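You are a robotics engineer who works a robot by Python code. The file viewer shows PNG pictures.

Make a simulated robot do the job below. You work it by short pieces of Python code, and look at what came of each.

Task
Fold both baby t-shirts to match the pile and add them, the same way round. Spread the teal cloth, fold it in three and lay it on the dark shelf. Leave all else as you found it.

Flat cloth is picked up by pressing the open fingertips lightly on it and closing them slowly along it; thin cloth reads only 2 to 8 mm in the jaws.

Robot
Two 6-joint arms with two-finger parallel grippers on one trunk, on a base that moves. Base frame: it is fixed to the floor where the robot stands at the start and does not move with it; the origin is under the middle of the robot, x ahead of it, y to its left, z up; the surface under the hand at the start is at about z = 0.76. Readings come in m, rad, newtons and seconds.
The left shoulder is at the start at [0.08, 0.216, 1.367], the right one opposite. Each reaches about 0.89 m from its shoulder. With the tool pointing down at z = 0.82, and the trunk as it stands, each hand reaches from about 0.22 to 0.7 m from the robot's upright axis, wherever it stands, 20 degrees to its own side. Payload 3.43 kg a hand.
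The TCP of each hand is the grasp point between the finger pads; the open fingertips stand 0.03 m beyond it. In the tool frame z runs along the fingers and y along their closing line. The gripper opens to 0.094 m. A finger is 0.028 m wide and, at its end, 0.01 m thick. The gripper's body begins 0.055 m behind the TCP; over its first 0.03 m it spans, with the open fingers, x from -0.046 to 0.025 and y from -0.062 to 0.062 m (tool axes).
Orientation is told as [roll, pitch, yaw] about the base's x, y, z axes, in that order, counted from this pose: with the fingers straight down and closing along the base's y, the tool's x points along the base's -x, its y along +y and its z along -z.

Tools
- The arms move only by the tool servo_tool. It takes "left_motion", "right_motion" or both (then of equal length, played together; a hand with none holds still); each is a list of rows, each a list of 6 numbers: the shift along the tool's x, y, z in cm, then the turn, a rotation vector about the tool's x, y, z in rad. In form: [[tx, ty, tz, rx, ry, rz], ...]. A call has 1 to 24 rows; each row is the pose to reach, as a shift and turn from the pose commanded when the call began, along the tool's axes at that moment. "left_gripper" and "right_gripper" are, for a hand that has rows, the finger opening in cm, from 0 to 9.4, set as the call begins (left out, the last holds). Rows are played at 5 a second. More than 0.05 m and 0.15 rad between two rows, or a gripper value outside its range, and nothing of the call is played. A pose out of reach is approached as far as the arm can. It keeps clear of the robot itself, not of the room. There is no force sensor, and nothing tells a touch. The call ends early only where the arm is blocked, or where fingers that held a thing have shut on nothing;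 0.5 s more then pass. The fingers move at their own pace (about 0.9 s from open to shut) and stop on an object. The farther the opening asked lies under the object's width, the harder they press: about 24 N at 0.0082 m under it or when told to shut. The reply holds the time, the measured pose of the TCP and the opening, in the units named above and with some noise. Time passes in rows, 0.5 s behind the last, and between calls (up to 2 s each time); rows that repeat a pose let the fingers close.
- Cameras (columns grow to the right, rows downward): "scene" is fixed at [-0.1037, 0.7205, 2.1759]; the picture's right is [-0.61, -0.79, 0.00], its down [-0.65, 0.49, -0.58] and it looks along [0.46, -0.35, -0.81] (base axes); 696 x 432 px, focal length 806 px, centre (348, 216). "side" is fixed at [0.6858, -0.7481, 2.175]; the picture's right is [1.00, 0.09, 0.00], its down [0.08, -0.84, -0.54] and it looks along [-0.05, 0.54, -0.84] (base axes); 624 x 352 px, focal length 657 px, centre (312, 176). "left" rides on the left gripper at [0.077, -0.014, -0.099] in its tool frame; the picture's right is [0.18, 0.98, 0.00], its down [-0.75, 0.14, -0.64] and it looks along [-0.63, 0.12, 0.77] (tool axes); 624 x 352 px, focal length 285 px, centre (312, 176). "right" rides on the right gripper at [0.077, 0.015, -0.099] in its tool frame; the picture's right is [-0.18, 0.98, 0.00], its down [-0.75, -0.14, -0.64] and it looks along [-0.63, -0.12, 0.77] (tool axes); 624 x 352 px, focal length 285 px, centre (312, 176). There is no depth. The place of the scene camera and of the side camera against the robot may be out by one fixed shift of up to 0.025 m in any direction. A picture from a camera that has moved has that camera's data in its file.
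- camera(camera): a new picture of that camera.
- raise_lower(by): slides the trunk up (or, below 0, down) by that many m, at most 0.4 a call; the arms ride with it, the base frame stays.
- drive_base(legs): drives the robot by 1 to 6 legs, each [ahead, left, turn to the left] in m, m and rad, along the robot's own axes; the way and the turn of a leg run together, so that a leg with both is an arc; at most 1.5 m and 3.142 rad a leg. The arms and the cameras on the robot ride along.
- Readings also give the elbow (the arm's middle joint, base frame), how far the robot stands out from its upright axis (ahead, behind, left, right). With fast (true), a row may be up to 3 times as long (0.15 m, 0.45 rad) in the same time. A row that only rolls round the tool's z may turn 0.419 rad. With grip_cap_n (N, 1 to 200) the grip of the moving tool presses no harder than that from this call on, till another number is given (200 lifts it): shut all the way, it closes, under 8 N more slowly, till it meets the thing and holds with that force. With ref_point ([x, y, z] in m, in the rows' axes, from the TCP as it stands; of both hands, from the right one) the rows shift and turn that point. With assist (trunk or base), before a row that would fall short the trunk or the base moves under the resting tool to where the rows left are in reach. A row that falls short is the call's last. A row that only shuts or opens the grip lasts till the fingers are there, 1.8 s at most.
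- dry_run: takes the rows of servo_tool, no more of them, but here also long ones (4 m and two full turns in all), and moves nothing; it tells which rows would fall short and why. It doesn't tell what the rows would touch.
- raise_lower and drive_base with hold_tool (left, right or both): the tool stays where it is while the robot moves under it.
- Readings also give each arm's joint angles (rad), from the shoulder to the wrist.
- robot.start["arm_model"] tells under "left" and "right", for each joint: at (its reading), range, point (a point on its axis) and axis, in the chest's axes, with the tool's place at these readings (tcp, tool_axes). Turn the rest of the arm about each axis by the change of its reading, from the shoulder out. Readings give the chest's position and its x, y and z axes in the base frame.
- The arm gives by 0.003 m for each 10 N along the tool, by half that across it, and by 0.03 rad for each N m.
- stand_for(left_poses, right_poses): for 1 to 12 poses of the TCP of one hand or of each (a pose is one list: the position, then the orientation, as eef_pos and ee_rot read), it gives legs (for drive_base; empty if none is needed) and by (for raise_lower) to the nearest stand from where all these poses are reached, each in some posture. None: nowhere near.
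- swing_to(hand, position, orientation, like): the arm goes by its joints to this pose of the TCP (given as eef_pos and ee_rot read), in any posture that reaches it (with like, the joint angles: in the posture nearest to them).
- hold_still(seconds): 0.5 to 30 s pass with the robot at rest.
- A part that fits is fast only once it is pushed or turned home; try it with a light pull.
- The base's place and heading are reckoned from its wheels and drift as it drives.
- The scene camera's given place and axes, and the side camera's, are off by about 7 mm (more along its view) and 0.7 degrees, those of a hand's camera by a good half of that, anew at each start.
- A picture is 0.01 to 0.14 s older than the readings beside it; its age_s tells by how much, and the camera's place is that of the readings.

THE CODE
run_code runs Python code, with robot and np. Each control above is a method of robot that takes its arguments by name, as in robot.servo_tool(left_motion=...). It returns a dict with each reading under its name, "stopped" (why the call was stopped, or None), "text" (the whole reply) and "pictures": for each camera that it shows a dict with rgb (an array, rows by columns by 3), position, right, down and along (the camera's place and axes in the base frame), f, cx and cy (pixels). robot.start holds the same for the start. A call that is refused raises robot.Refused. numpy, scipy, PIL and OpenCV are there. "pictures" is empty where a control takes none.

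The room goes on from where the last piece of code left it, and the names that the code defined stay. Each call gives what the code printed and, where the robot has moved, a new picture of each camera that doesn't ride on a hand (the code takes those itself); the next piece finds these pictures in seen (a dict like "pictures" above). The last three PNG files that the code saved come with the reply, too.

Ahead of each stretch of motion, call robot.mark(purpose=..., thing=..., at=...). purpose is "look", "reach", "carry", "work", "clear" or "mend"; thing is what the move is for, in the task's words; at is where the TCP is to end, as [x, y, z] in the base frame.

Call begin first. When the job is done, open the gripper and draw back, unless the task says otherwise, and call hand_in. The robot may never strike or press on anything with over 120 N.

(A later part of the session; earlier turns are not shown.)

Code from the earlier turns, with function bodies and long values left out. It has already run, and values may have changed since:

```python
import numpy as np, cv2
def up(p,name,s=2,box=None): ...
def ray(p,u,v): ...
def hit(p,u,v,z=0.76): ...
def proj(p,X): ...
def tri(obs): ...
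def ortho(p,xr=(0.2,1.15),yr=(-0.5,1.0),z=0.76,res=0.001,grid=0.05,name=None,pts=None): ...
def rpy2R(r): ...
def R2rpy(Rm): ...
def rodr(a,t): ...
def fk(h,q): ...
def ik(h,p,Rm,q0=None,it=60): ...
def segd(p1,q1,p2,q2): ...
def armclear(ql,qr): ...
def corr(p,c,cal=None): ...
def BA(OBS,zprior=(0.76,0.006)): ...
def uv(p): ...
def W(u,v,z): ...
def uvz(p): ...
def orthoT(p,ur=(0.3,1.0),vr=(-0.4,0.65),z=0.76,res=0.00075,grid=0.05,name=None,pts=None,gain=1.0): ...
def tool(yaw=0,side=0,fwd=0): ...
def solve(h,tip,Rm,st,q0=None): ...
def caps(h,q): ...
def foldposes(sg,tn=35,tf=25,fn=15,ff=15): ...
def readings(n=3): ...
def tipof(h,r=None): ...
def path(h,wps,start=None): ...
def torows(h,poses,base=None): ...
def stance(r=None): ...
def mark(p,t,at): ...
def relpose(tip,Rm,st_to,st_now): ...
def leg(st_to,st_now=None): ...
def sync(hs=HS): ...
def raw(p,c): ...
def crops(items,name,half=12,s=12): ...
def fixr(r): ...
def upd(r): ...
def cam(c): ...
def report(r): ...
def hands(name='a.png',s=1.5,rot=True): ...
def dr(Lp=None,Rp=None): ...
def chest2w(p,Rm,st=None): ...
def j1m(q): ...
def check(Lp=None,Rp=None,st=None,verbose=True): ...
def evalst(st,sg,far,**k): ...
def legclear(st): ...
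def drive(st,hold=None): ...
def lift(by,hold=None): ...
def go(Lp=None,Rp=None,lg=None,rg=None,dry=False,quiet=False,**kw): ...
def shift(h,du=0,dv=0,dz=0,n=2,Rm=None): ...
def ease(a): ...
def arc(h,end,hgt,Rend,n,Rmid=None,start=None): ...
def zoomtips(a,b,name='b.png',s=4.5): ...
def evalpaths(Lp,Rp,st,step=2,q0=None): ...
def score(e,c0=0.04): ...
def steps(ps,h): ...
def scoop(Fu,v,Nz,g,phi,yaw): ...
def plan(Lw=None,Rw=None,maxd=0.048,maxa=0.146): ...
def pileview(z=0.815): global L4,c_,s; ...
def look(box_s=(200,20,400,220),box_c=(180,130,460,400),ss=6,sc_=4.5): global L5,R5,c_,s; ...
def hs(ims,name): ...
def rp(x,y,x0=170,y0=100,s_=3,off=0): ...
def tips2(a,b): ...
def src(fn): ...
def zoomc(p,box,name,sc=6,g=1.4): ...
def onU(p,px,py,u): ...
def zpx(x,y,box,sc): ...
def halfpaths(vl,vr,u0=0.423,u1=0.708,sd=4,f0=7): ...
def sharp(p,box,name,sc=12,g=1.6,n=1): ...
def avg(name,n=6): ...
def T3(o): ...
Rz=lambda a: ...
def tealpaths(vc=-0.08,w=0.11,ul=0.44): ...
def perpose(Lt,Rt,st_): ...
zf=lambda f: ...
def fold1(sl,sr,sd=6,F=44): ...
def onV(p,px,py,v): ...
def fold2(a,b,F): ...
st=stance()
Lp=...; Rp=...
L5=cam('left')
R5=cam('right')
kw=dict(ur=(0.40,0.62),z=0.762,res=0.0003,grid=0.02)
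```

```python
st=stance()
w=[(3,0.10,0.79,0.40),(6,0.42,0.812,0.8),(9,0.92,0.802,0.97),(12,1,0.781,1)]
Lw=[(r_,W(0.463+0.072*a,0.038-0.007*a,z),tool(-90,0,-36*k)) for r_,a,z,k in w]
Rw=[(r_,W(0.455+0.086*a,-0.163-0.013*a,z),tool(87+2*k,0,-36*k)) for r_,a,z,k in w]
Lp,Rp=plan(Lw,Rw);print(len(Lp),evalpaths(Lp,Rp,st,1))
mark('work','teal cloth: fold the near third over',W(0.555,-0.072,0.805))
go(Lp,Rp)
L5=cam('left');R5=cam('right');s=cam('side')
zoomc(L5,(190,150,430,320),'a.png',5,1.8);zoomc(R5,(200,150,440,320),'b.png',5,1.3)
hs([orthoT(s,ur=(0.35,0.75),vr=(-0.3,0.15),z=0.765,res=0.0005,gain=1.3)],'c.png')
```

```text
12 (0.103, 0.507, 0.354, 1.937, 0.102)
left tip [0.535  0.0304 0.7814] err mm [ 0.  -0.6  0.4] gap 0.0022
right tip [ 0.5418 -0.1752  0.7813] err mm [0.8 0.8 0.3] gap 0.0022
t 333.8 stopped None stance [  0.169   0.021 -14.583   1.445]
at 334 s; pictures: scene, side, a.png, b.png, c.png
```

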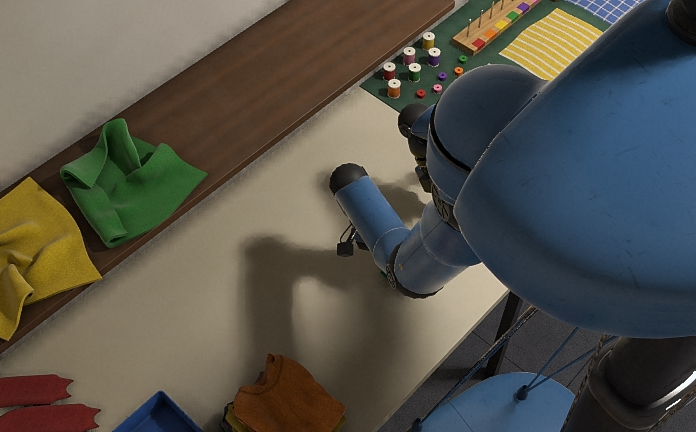

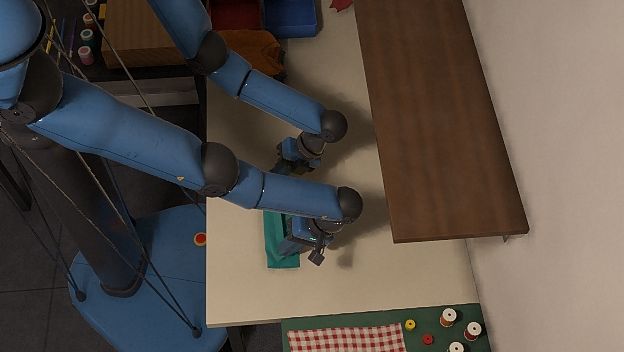

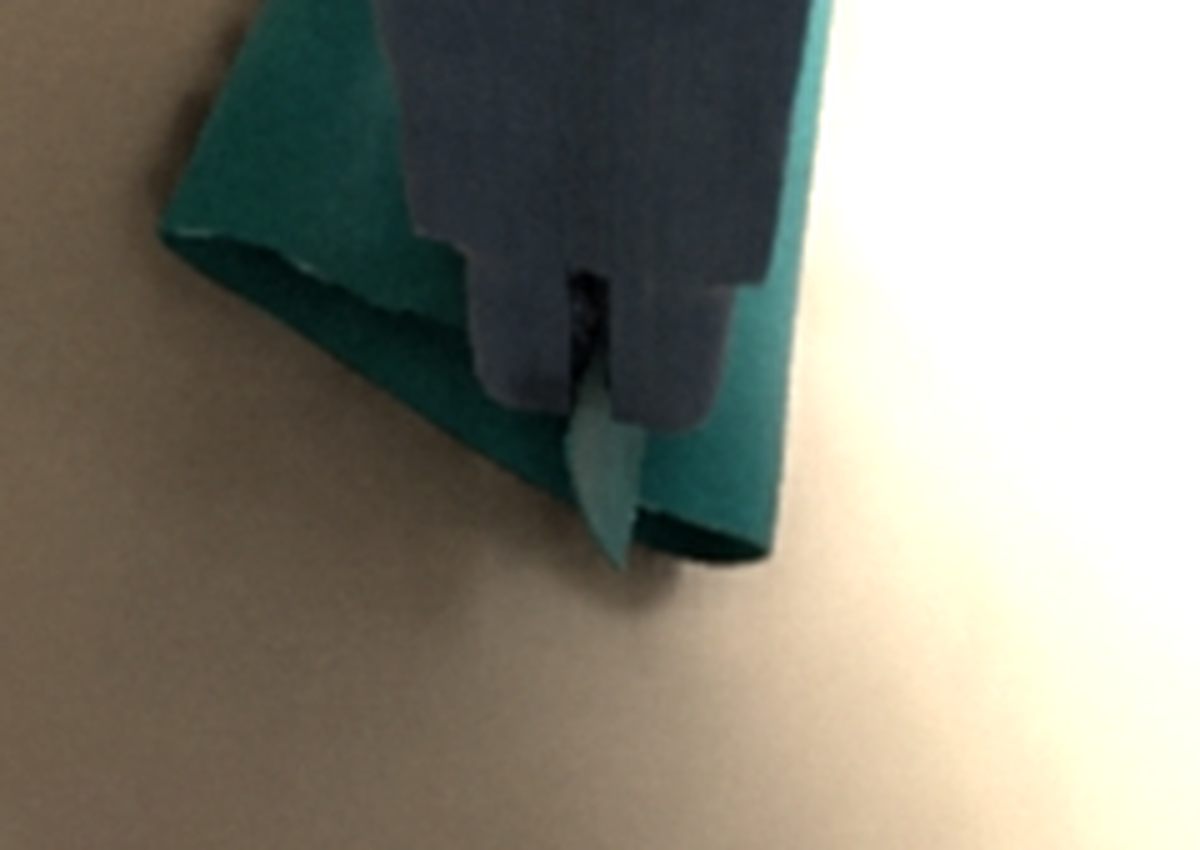

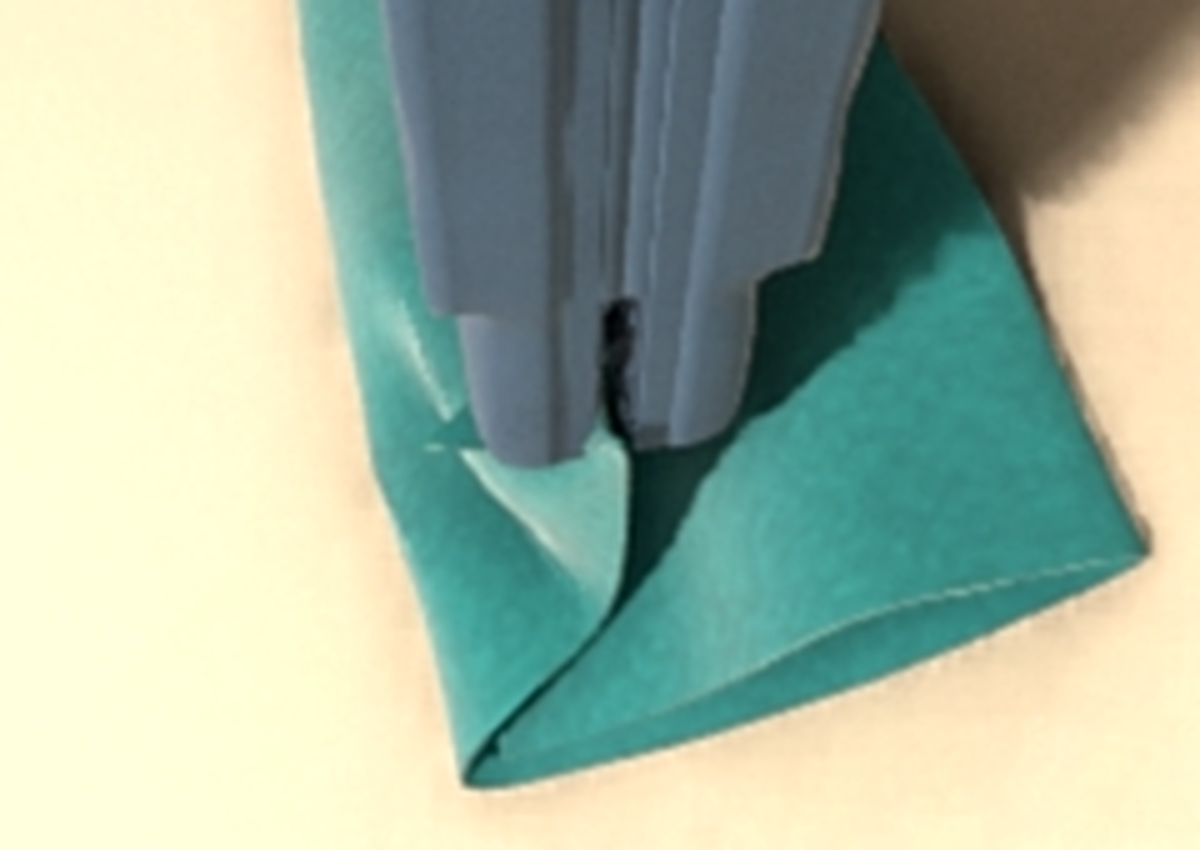

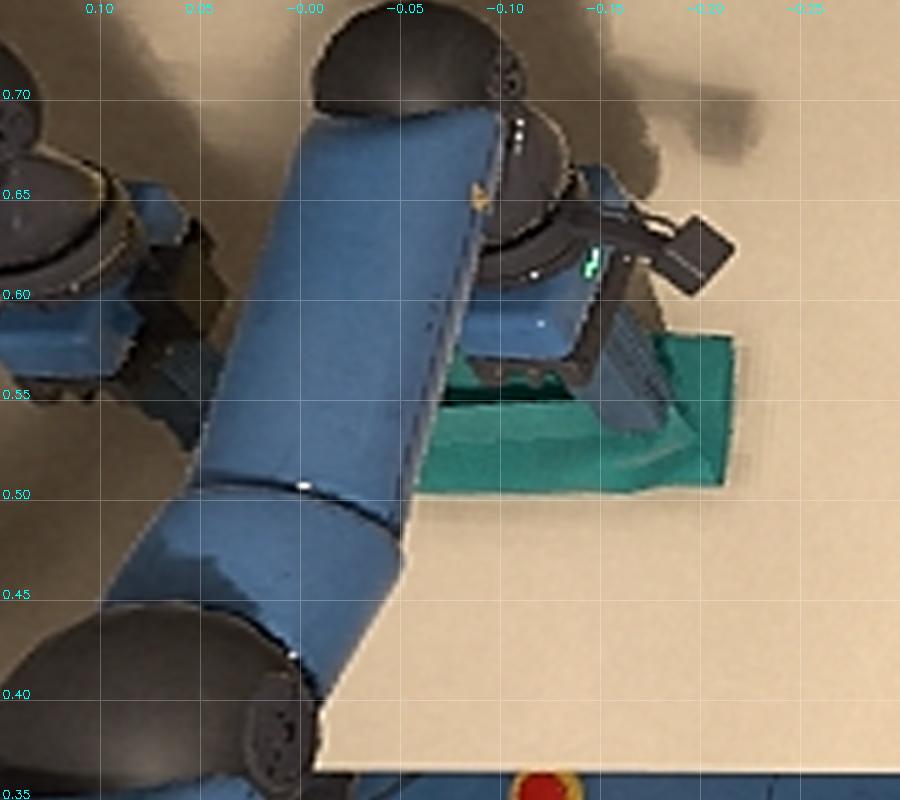

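```python
st=stance()
Lp,Rp=plan([(2,W(0.534,0.021,0.781),tool(-90,0,-33))],[(2,W(0.539,-0.188,0.781),tool(89,0,-33))])
print(len(Lp),evalpaths(Lp,Rp,st,1))
go(Lp,Rp,quiet=True)
w=[(2,0.0,0.789,-28),(6,0.001,0.787,0)]
Lw=[(r_,W(0.534+du,0.021,z),tool(-90,0,f)) for r_,du,z,f in w]
Rw=[(r_,W(0.539+du-0.003*(r_>2),-0.186,z),tool(89,0,f)) for r_,du,z,f in w]
Lp,Rp=plan(Lw,Rw);print(len(Lp),evalpaths(Lp,Rp,st,1))
mark('clear','teal cloth: let go of the flap',W(0.535,-0.082,0.817))
go(Lp,Rp,lg=4.6,rg=4.6)
L5=cam('left');R5=cam('right');s=cam('side')
zoomc(L5,(190,130,430,330),'a.png',5,1.8);zoomc(R5,(200,130,440,330),'b.png',5,1.3)
kw=dict(ur=(0.46,0.62),z=0.772,res=0.00025,grid=0.01)
hs([orthoT(L5,gain=1.6,vr=(-0.07,0.07),**kw),orthoT(R5,gain=1.2,vr=(-0.23,-0.09),**kw)],'c.png')
```

```text
2 (0.111, 0.539, 0.567, 1.826, 0.117)
7 (0.11, 0.57, 0.754, 1.82, 0.111)
left tip [0.5347 0.0208 0.7878] err mm [-0.3 -0.2  0.8] gap 0.0462
right tip [ 0.537  -0.1857  0.7876] err mm [0.  0.3 0.6] gap 0.0455
t 336.6 stopped None stance [  0.168   0.021 -14.583   1.445]
at 337 s; pictures: scene, side, a.png, b.png, c.png
```

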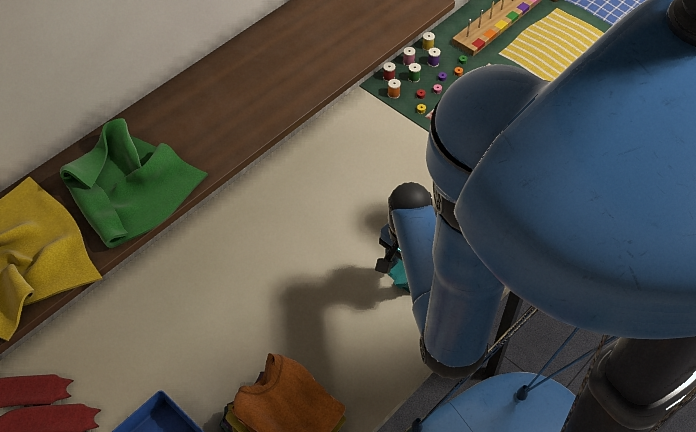

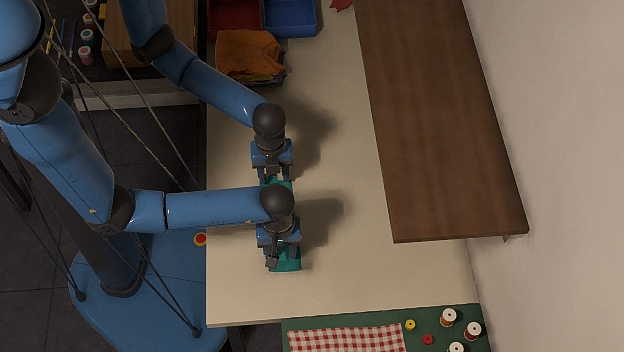

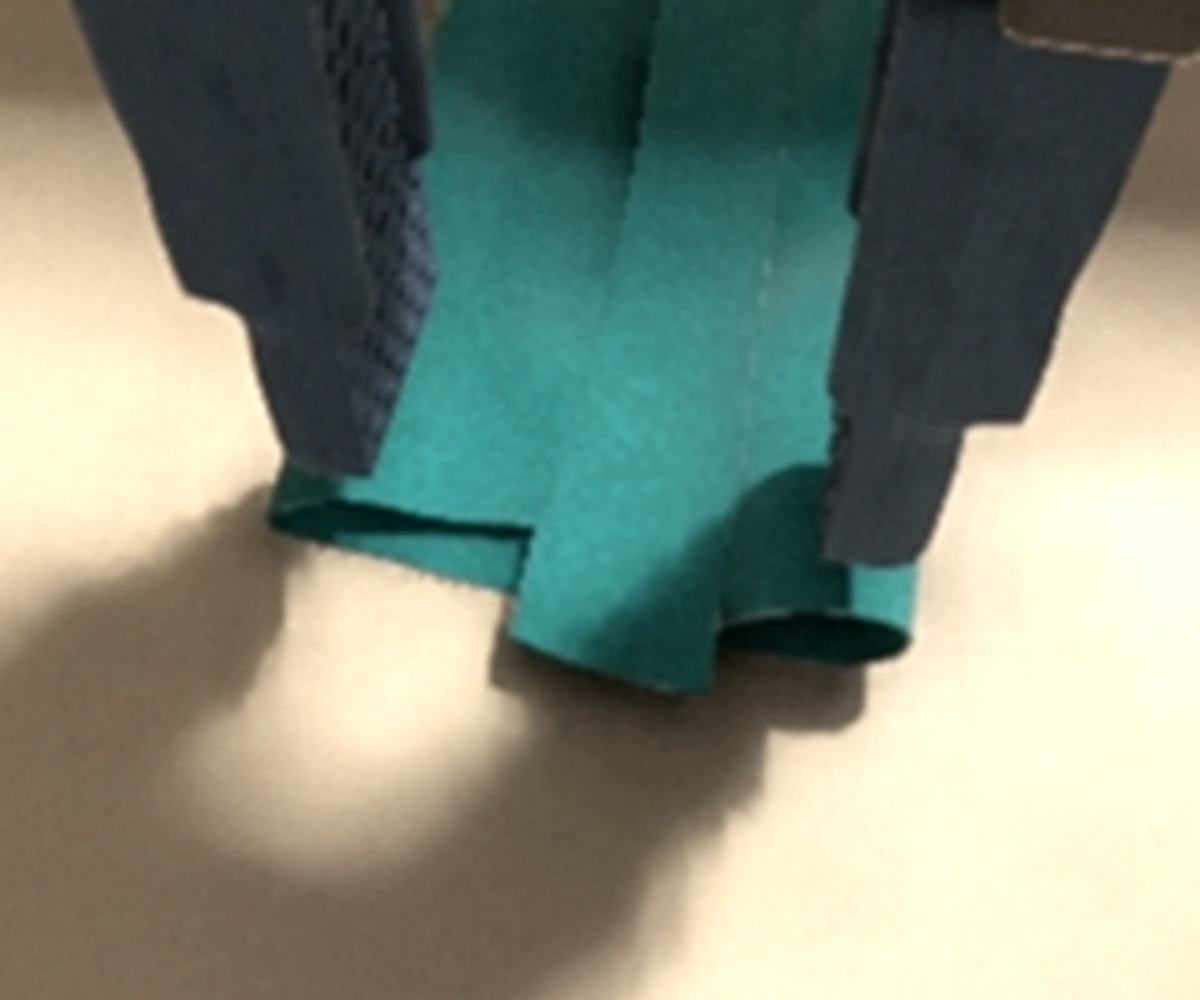

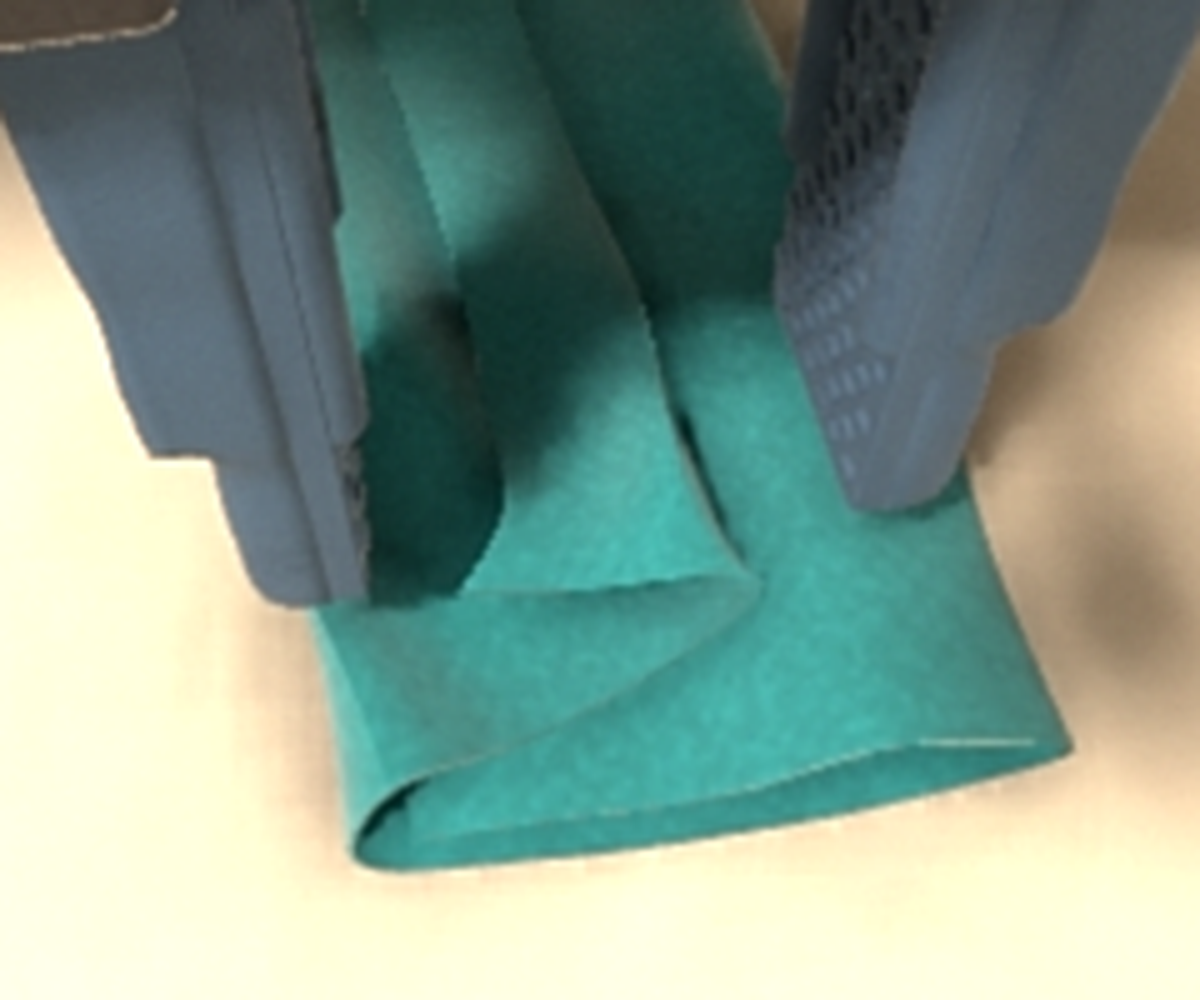

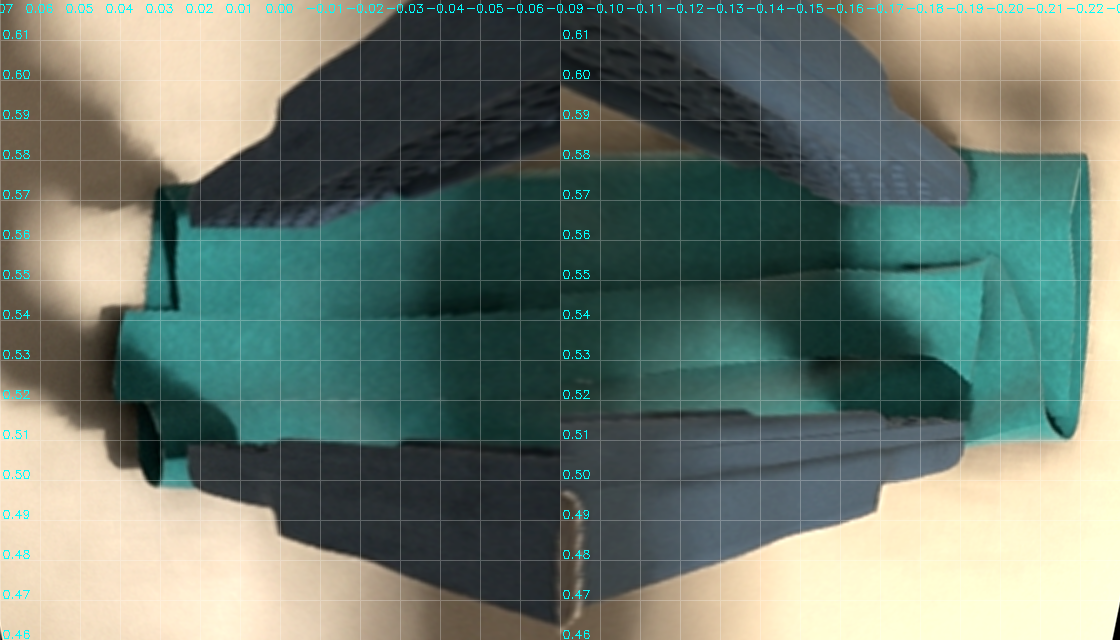

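```python
print(tipof('left'), tipof('right'), stance())
```

```text
(array([0.52322554, 0.11358274, 0.787     ]), array([[-1.73648178e-01,  9.84807753e-01,  9.73246868e-18],
       [ 9.84807753e-01,  1.73648178e-01, -8.16651088e-18],
       [-9.73246868e-18,  8.16651088e-18, -1.00000000e+00]])) (array([ 0.56114032, -0.08992517,  0.787     ]), array([[ 1.56434465e-01, -9.87688341e-01,  9.69026528e-17],
       [-9.87688341e-01, -1.56434465e-01,  2.79840768e-17],
       [-1.24806317e-17, -1.00087294e-16, -1.00000000e+00]])) (np.float64(0.16800915110793216), np.float64(0.020612890537756376), np.float64(-14.582830961664826), np.float64(1.4453))
at 337 s; pictures: none, as the robot has not moved
```

```python
sA=avg('side',6);cA=avg('scene',6);LA=avg('left',4);RA=avg('right',4)
zoomc(LA,(150,40,470,300),'a.png',4,1.4)
zoomc(RA,(150,40,470,300),'b.png',4,1.1)
i1=orthoT(sA,ur=(0.44,0.66),vr=(-0.28,0.10),z=0.77,res=0.0004,grid=0.02,gain=1.5)
i2=orthoT(cA,ur=(0.44,0.66),vr=(-0.28,0.10),z=0.77,res=0.0004,grid=0.02,gain=1.4)
print(type(i1))
hs([i1,i2],'c.png')
```

```text
<class 'numpy.ndarray'>
at 337 s; pictures: a.png, b.png, c.png
```

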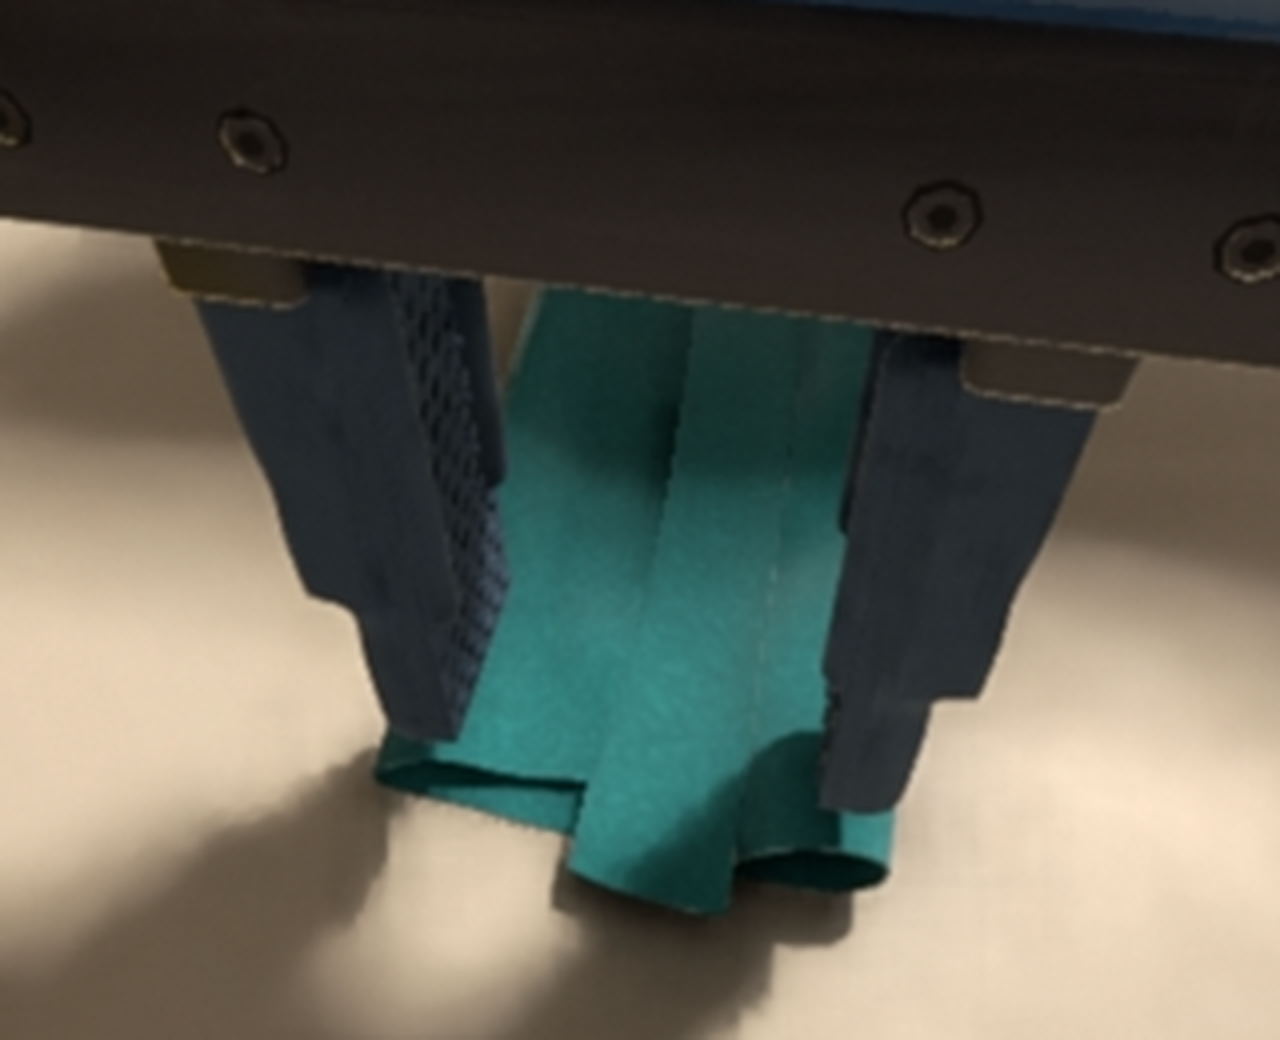

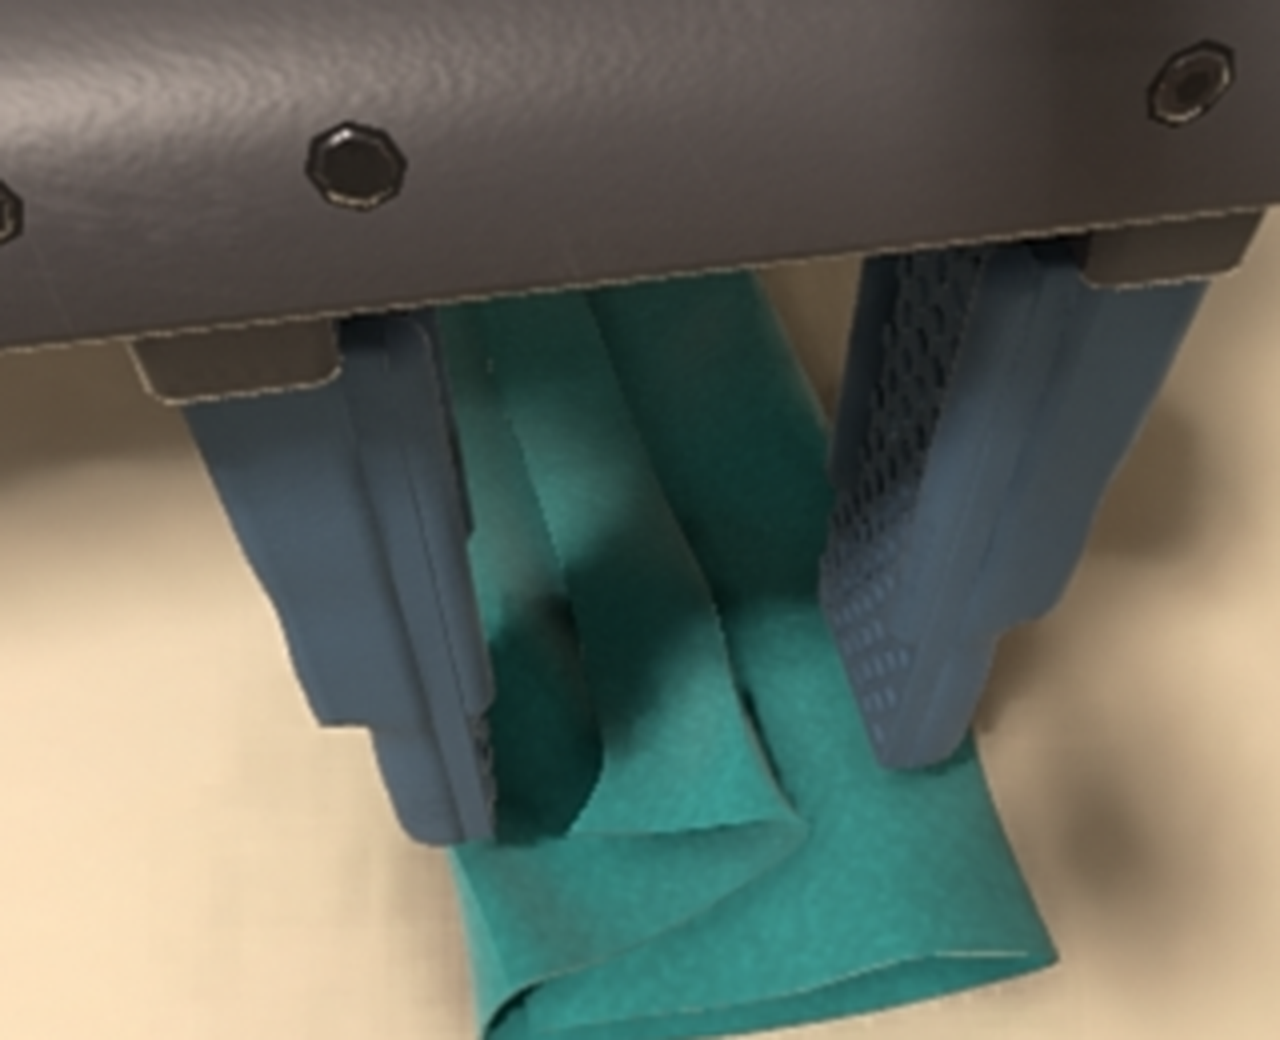

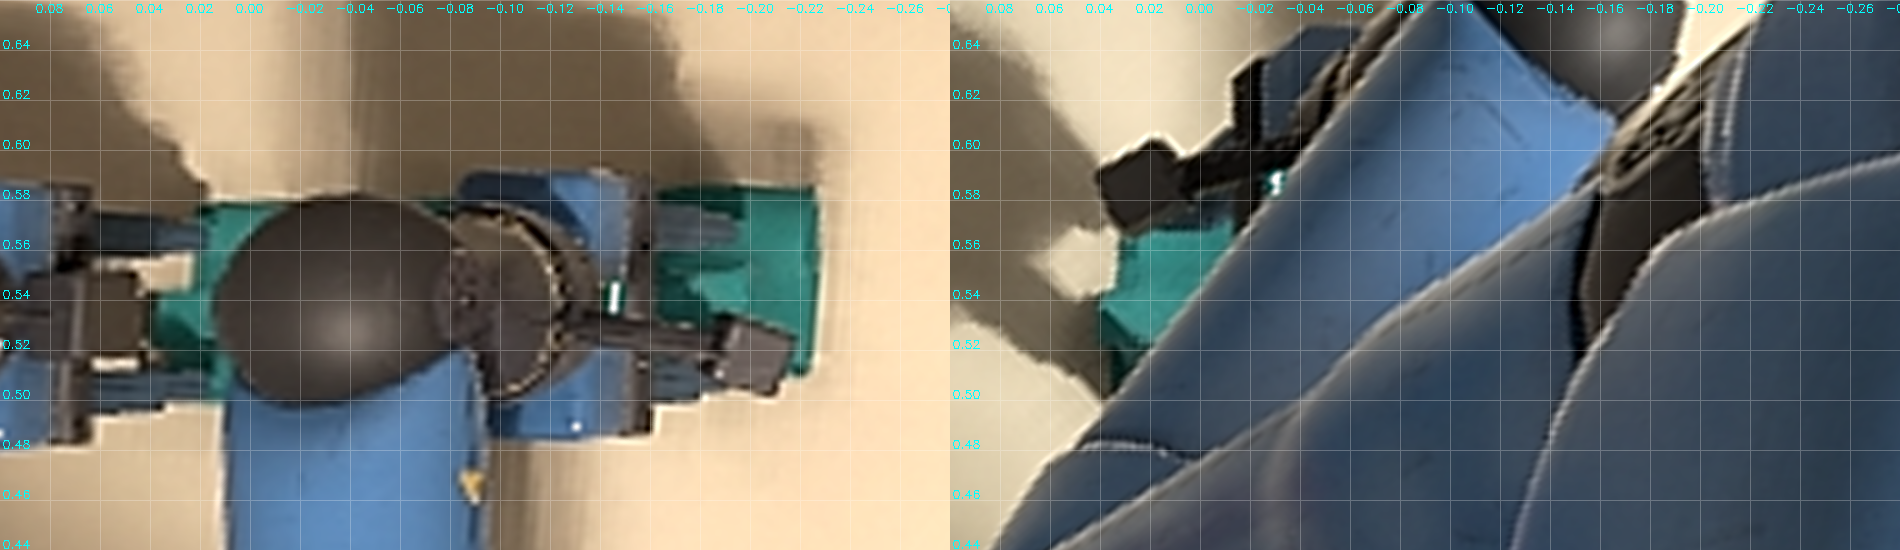

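```python
def zp(x,y,box=(150,40),sc=4): return (623-(box[0]+x/sc-0.5), 351-(box[1]+y/sc-0.5))
for nm,p,pts in (('L edge',LA,[(735,900),(740,850),(762,680),(778,560),(800,400)]),('L crease',LA,[(570,865),(610,740),(660,540),(690,330)]),('L near fold',LA,[(890,875)]),('L far fold',LA,[(378,775),(520,370)]),
                 ('R edge',RA,[(570,833),(602,770),(570,590),(530,480),(490,365)]),('R crease',RA,[(805,825),(735,690),(705,570),(640,430),(590,300)]),('R far fold',RA,[(1055,960),(975,730),(820,420)]),('R near fold',RA,[(480,1030),(450,850)])):
    for z in (0.768,0.775):
        print(nm,z,[tuple(np.round(uvz(hit(p,*zp(*q),z))[:2],4)) for q in pts])
```

```text
L edge 0.768 [(np.float64(0.5185), np.float64(0.0376)), (np.float64(0.5188), np.float64(0.0301)), (np.float64(0.5191), np.float64(0.0006)), (np.float64(0.5193), np.float64(-0.0246)), (np.float64(0.5195), np.float64(-0.066))]
L edge 0.775 [(np.float64(0.5185), np.float64(0.0405)), (np.float64(0.5188), np.float64(0.0334)), (np.float64(0.5191), np.float64(0.0053)), (np.float64(0.5193), np.float64(-0.0188)), (np.float64(0.5195), np.float64(-0.0583))]
L crease 0.768 [(np.float64(0.5423), np.float64(0.0368)), (np.float64(0.5408), np.float64(0.0158)), (np.float64(0.5404), np.float64(-0.0253)), (np.float64(0.5443), np.float64(-0.0831))]
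L crease 0.775 [(np.float64(0.5413), np.float64(0.0398)), (np.float64(0.5399), np.float64(0.0198)), (np.float64(0.5394), np.float64(-0.0195)), (np.float64(0.5431), np.float64(-0.0747))]
L near fold 0.768 [(np.float64(0.4974), np.float64(0.0299))]
L near fold 0.775 [(np.float64(0.4983), np.float64(0.0332))]
L far fold 0.768 [(np.float64(0.574), np.float64(0.0281)), (np.float64(0.5761), np.float64(-0.0644))]
L far fold 0.775 [(np.float64(0.5715), np.float64(0.0315)), (np.float64(0.5735), np.float64(-0.0568))]
R edge 0.768 [(np.float64(0.525), np.float64(-0.1907)), (np.float64(0.531), np.float64(-0.1821)), (np.float64(0.5317), np.float64(-0.149)), (np.float64(0.5286), np.float64(-0.1235)), (np.float64(0.5252), np.float64(-0.0918))]
R edge 0.775 [(np.float64(0.5249), np.float64(-0.1942)), (np.float64(0.5306), np.float64(-0.1859)), (np.float64(0.5312), np.float64(-0.1544)), (np.float64(0.5283), np.float64(-0.1302)), (np.float64(0.525), np.float64(-0.1))]
R crease 0.768 [(np.float64(0.557), np.float64(-0.1961)), (np.float64(0.553), np.float64(-0.1728)), (np.float64(0.554), np.float64(-0.1493)), (np.float64(0.55), np.float64(-0.1151)), (np.float64(0.5474), np.float64(-0.076))]
R crease 0.775 [(np.float64(0.5553), np.float64(-0.1992)), (np.float64(0.5515), np.float64(-0.1771)), (np.float64(0.5524), np.float64(-0.1548)), (np.float64(0.5486), np.float64(-0.1222)), (np.float64(0.5461), np.float64(-0.0849))]
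R far fold 0.768 [(np.float64(0.5829), np.float64(-0.2204)), (np.float64(0.5858), np.float64(-0.1866)), (np.float64(0.5829), np.float64(-0.1192))]
R far fold 0.775 [(np.float64(0.5799), np.float64(-0.2224)), (np.float64(0.5827), np.float64(-0.1902)), (np.float64(0.5799), np.float64(-0.1261))]
R near fold 0.768 [(np.float64(0.5101), np.float64(-0.2143)), (np.float64(0.5086), np.float64(-0.1899))]
R near fold 0.775 [(np.float64(0.5107), np.float64(-0.2166)), (np.float64(0.5093), np.float64(-0.1934))]
at 337 s; pictures: none, as the robot has not moved
```

```python
g=0.072
RL,RR=tool(-90,0,0),tool(90,0,0)
Lw=[(3,W(0.5135+g/2,0.013,0.783),RL),(6,W(0.5135+g/2,0.012,0.7645),RL)]
Rw=[(3,W(0.5235+g/2,-0.171,0.783),RR),(6,W(0.5235+g/2,-0.170,0.7645),RR)]
Lp,Rp=plan(Lw,Rw)
print(evalpaths(Lp,Rp,stance(),1))
Lw2=[(9,W(0.5135+g/2+0.07,0.012,0.7645),RL)];Rw2=[(9,W(0.5235+g/2+0.07,-0.17,0.7645),RR)]
print(evalpaths(path('left',Lw2,Lp[-1]),path('right',Rw2,Rp[-1]),stance(),1))
```

```text
(0.086, 0.627, 1.339, 1.499, 0.167)
(0.086, 0.566, 1.044, 1.428, 0.122)
at 337 s; pictures: none, as the robot has not moved
```

```python
mark('work','teal cloth',Lw[-1][1])
go(Lp,Rp,lg=7.2,rg=7.2)
LA=avg('left',3);RA=avg('right',3)
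zoomc(LA,(150,40,470,300),'a.png',4,1.5)
zoomc(RA,(150,40,470,300),'b.png',4,1.2)
```

```text
left tip [0.5488 0.0122 0.7653] err mm [-0.7  0.2  0.8] gap 0.0722
right tip [ 0.5592 -0.1696  0.7646] err mm [-0.3  0.4  0.1] gap 0.0725
t 338.2 stopped None stance [  0.168   0.021 -14.583   1.445]
at 338 s; pictures: scene, side, a.png, b.png
```

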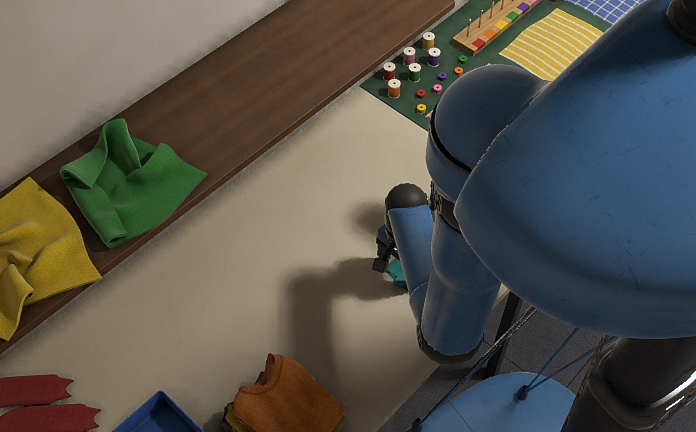

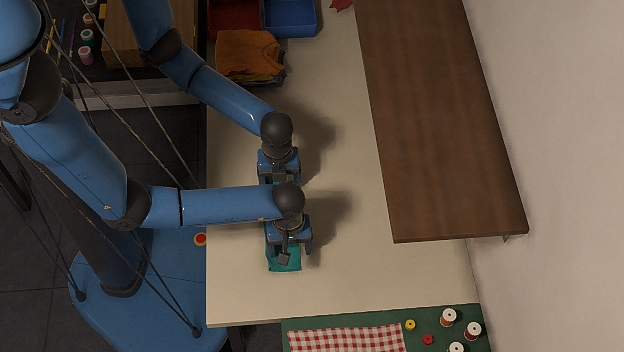

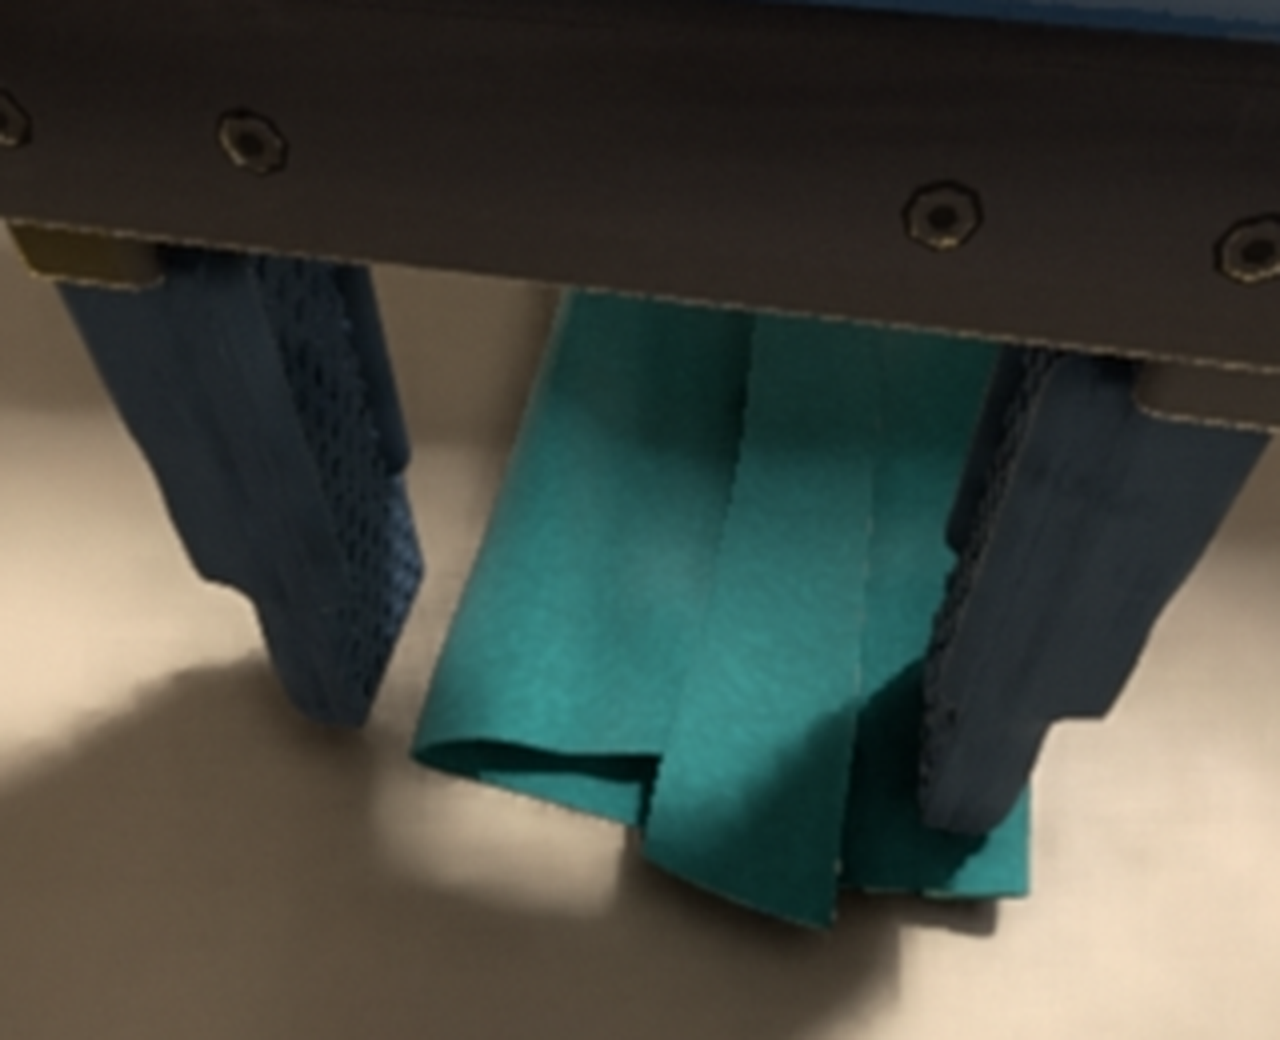

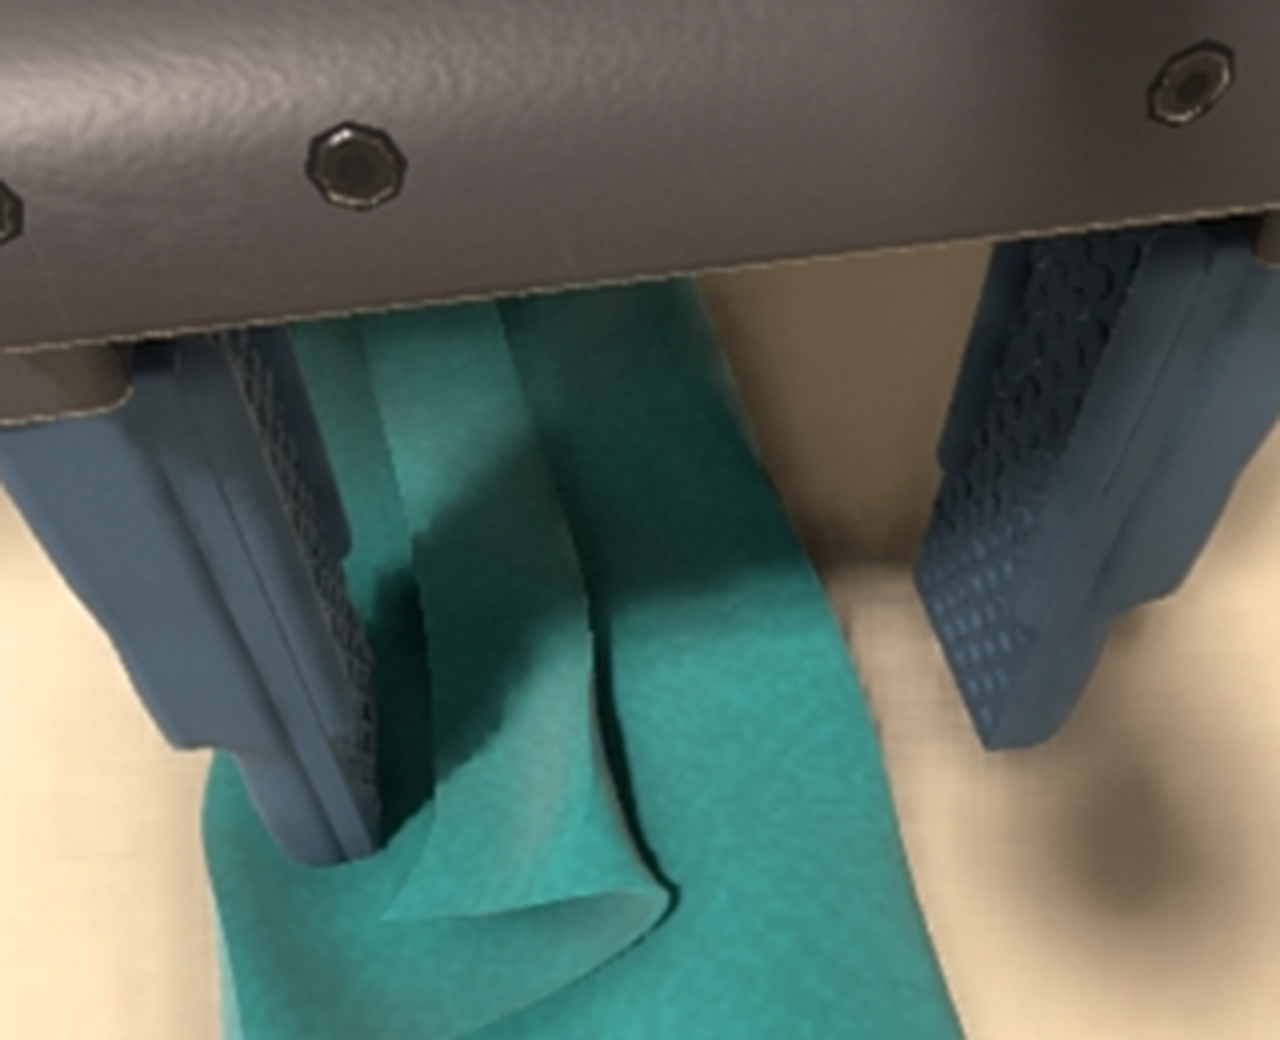

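```python
L0=uvz(tipof('left')[0]);R0_=uvz(tipof('right')[0])
def sweep(steps_,L0,R0_):
    Lw=[(k,W(L0[0]+du,L0[1],z),RL) for k,du,z in steps_];Rw=[(k,W(R0_[0]+du,R0_[1],z),RR) for k,du,z in steps_]
    return plan(Lw,Rw)
Lp,Rp=sweep([(2,0.011,0.7655),(4,0.019,0.7705)],L0,R0_)
mark('work','teal cloth',Lp[-1][0])
go(Lp,Rp)
LA=avg('left',3);RA=avg('right',3)
zoomc(LA,(150,40,470,300),'a.png',4,1.5)
zoomc(RA,(150,40,470,300),'b.png',4,1.2)
```

```text
left tip [0.5676 0.0114 0.771 ] err mm [-0.9 -0.6  0.5] gap 0.0722
right tip [ 0.5787 -0.1697  0.7708] err mm [0.2 0.3 0.3] gap 0.0725
t 339.5 stopped None stance [  0.168   0.021 -14.583   1.445]
at 339 s; pictures: scene, side, a.png, b.png
```

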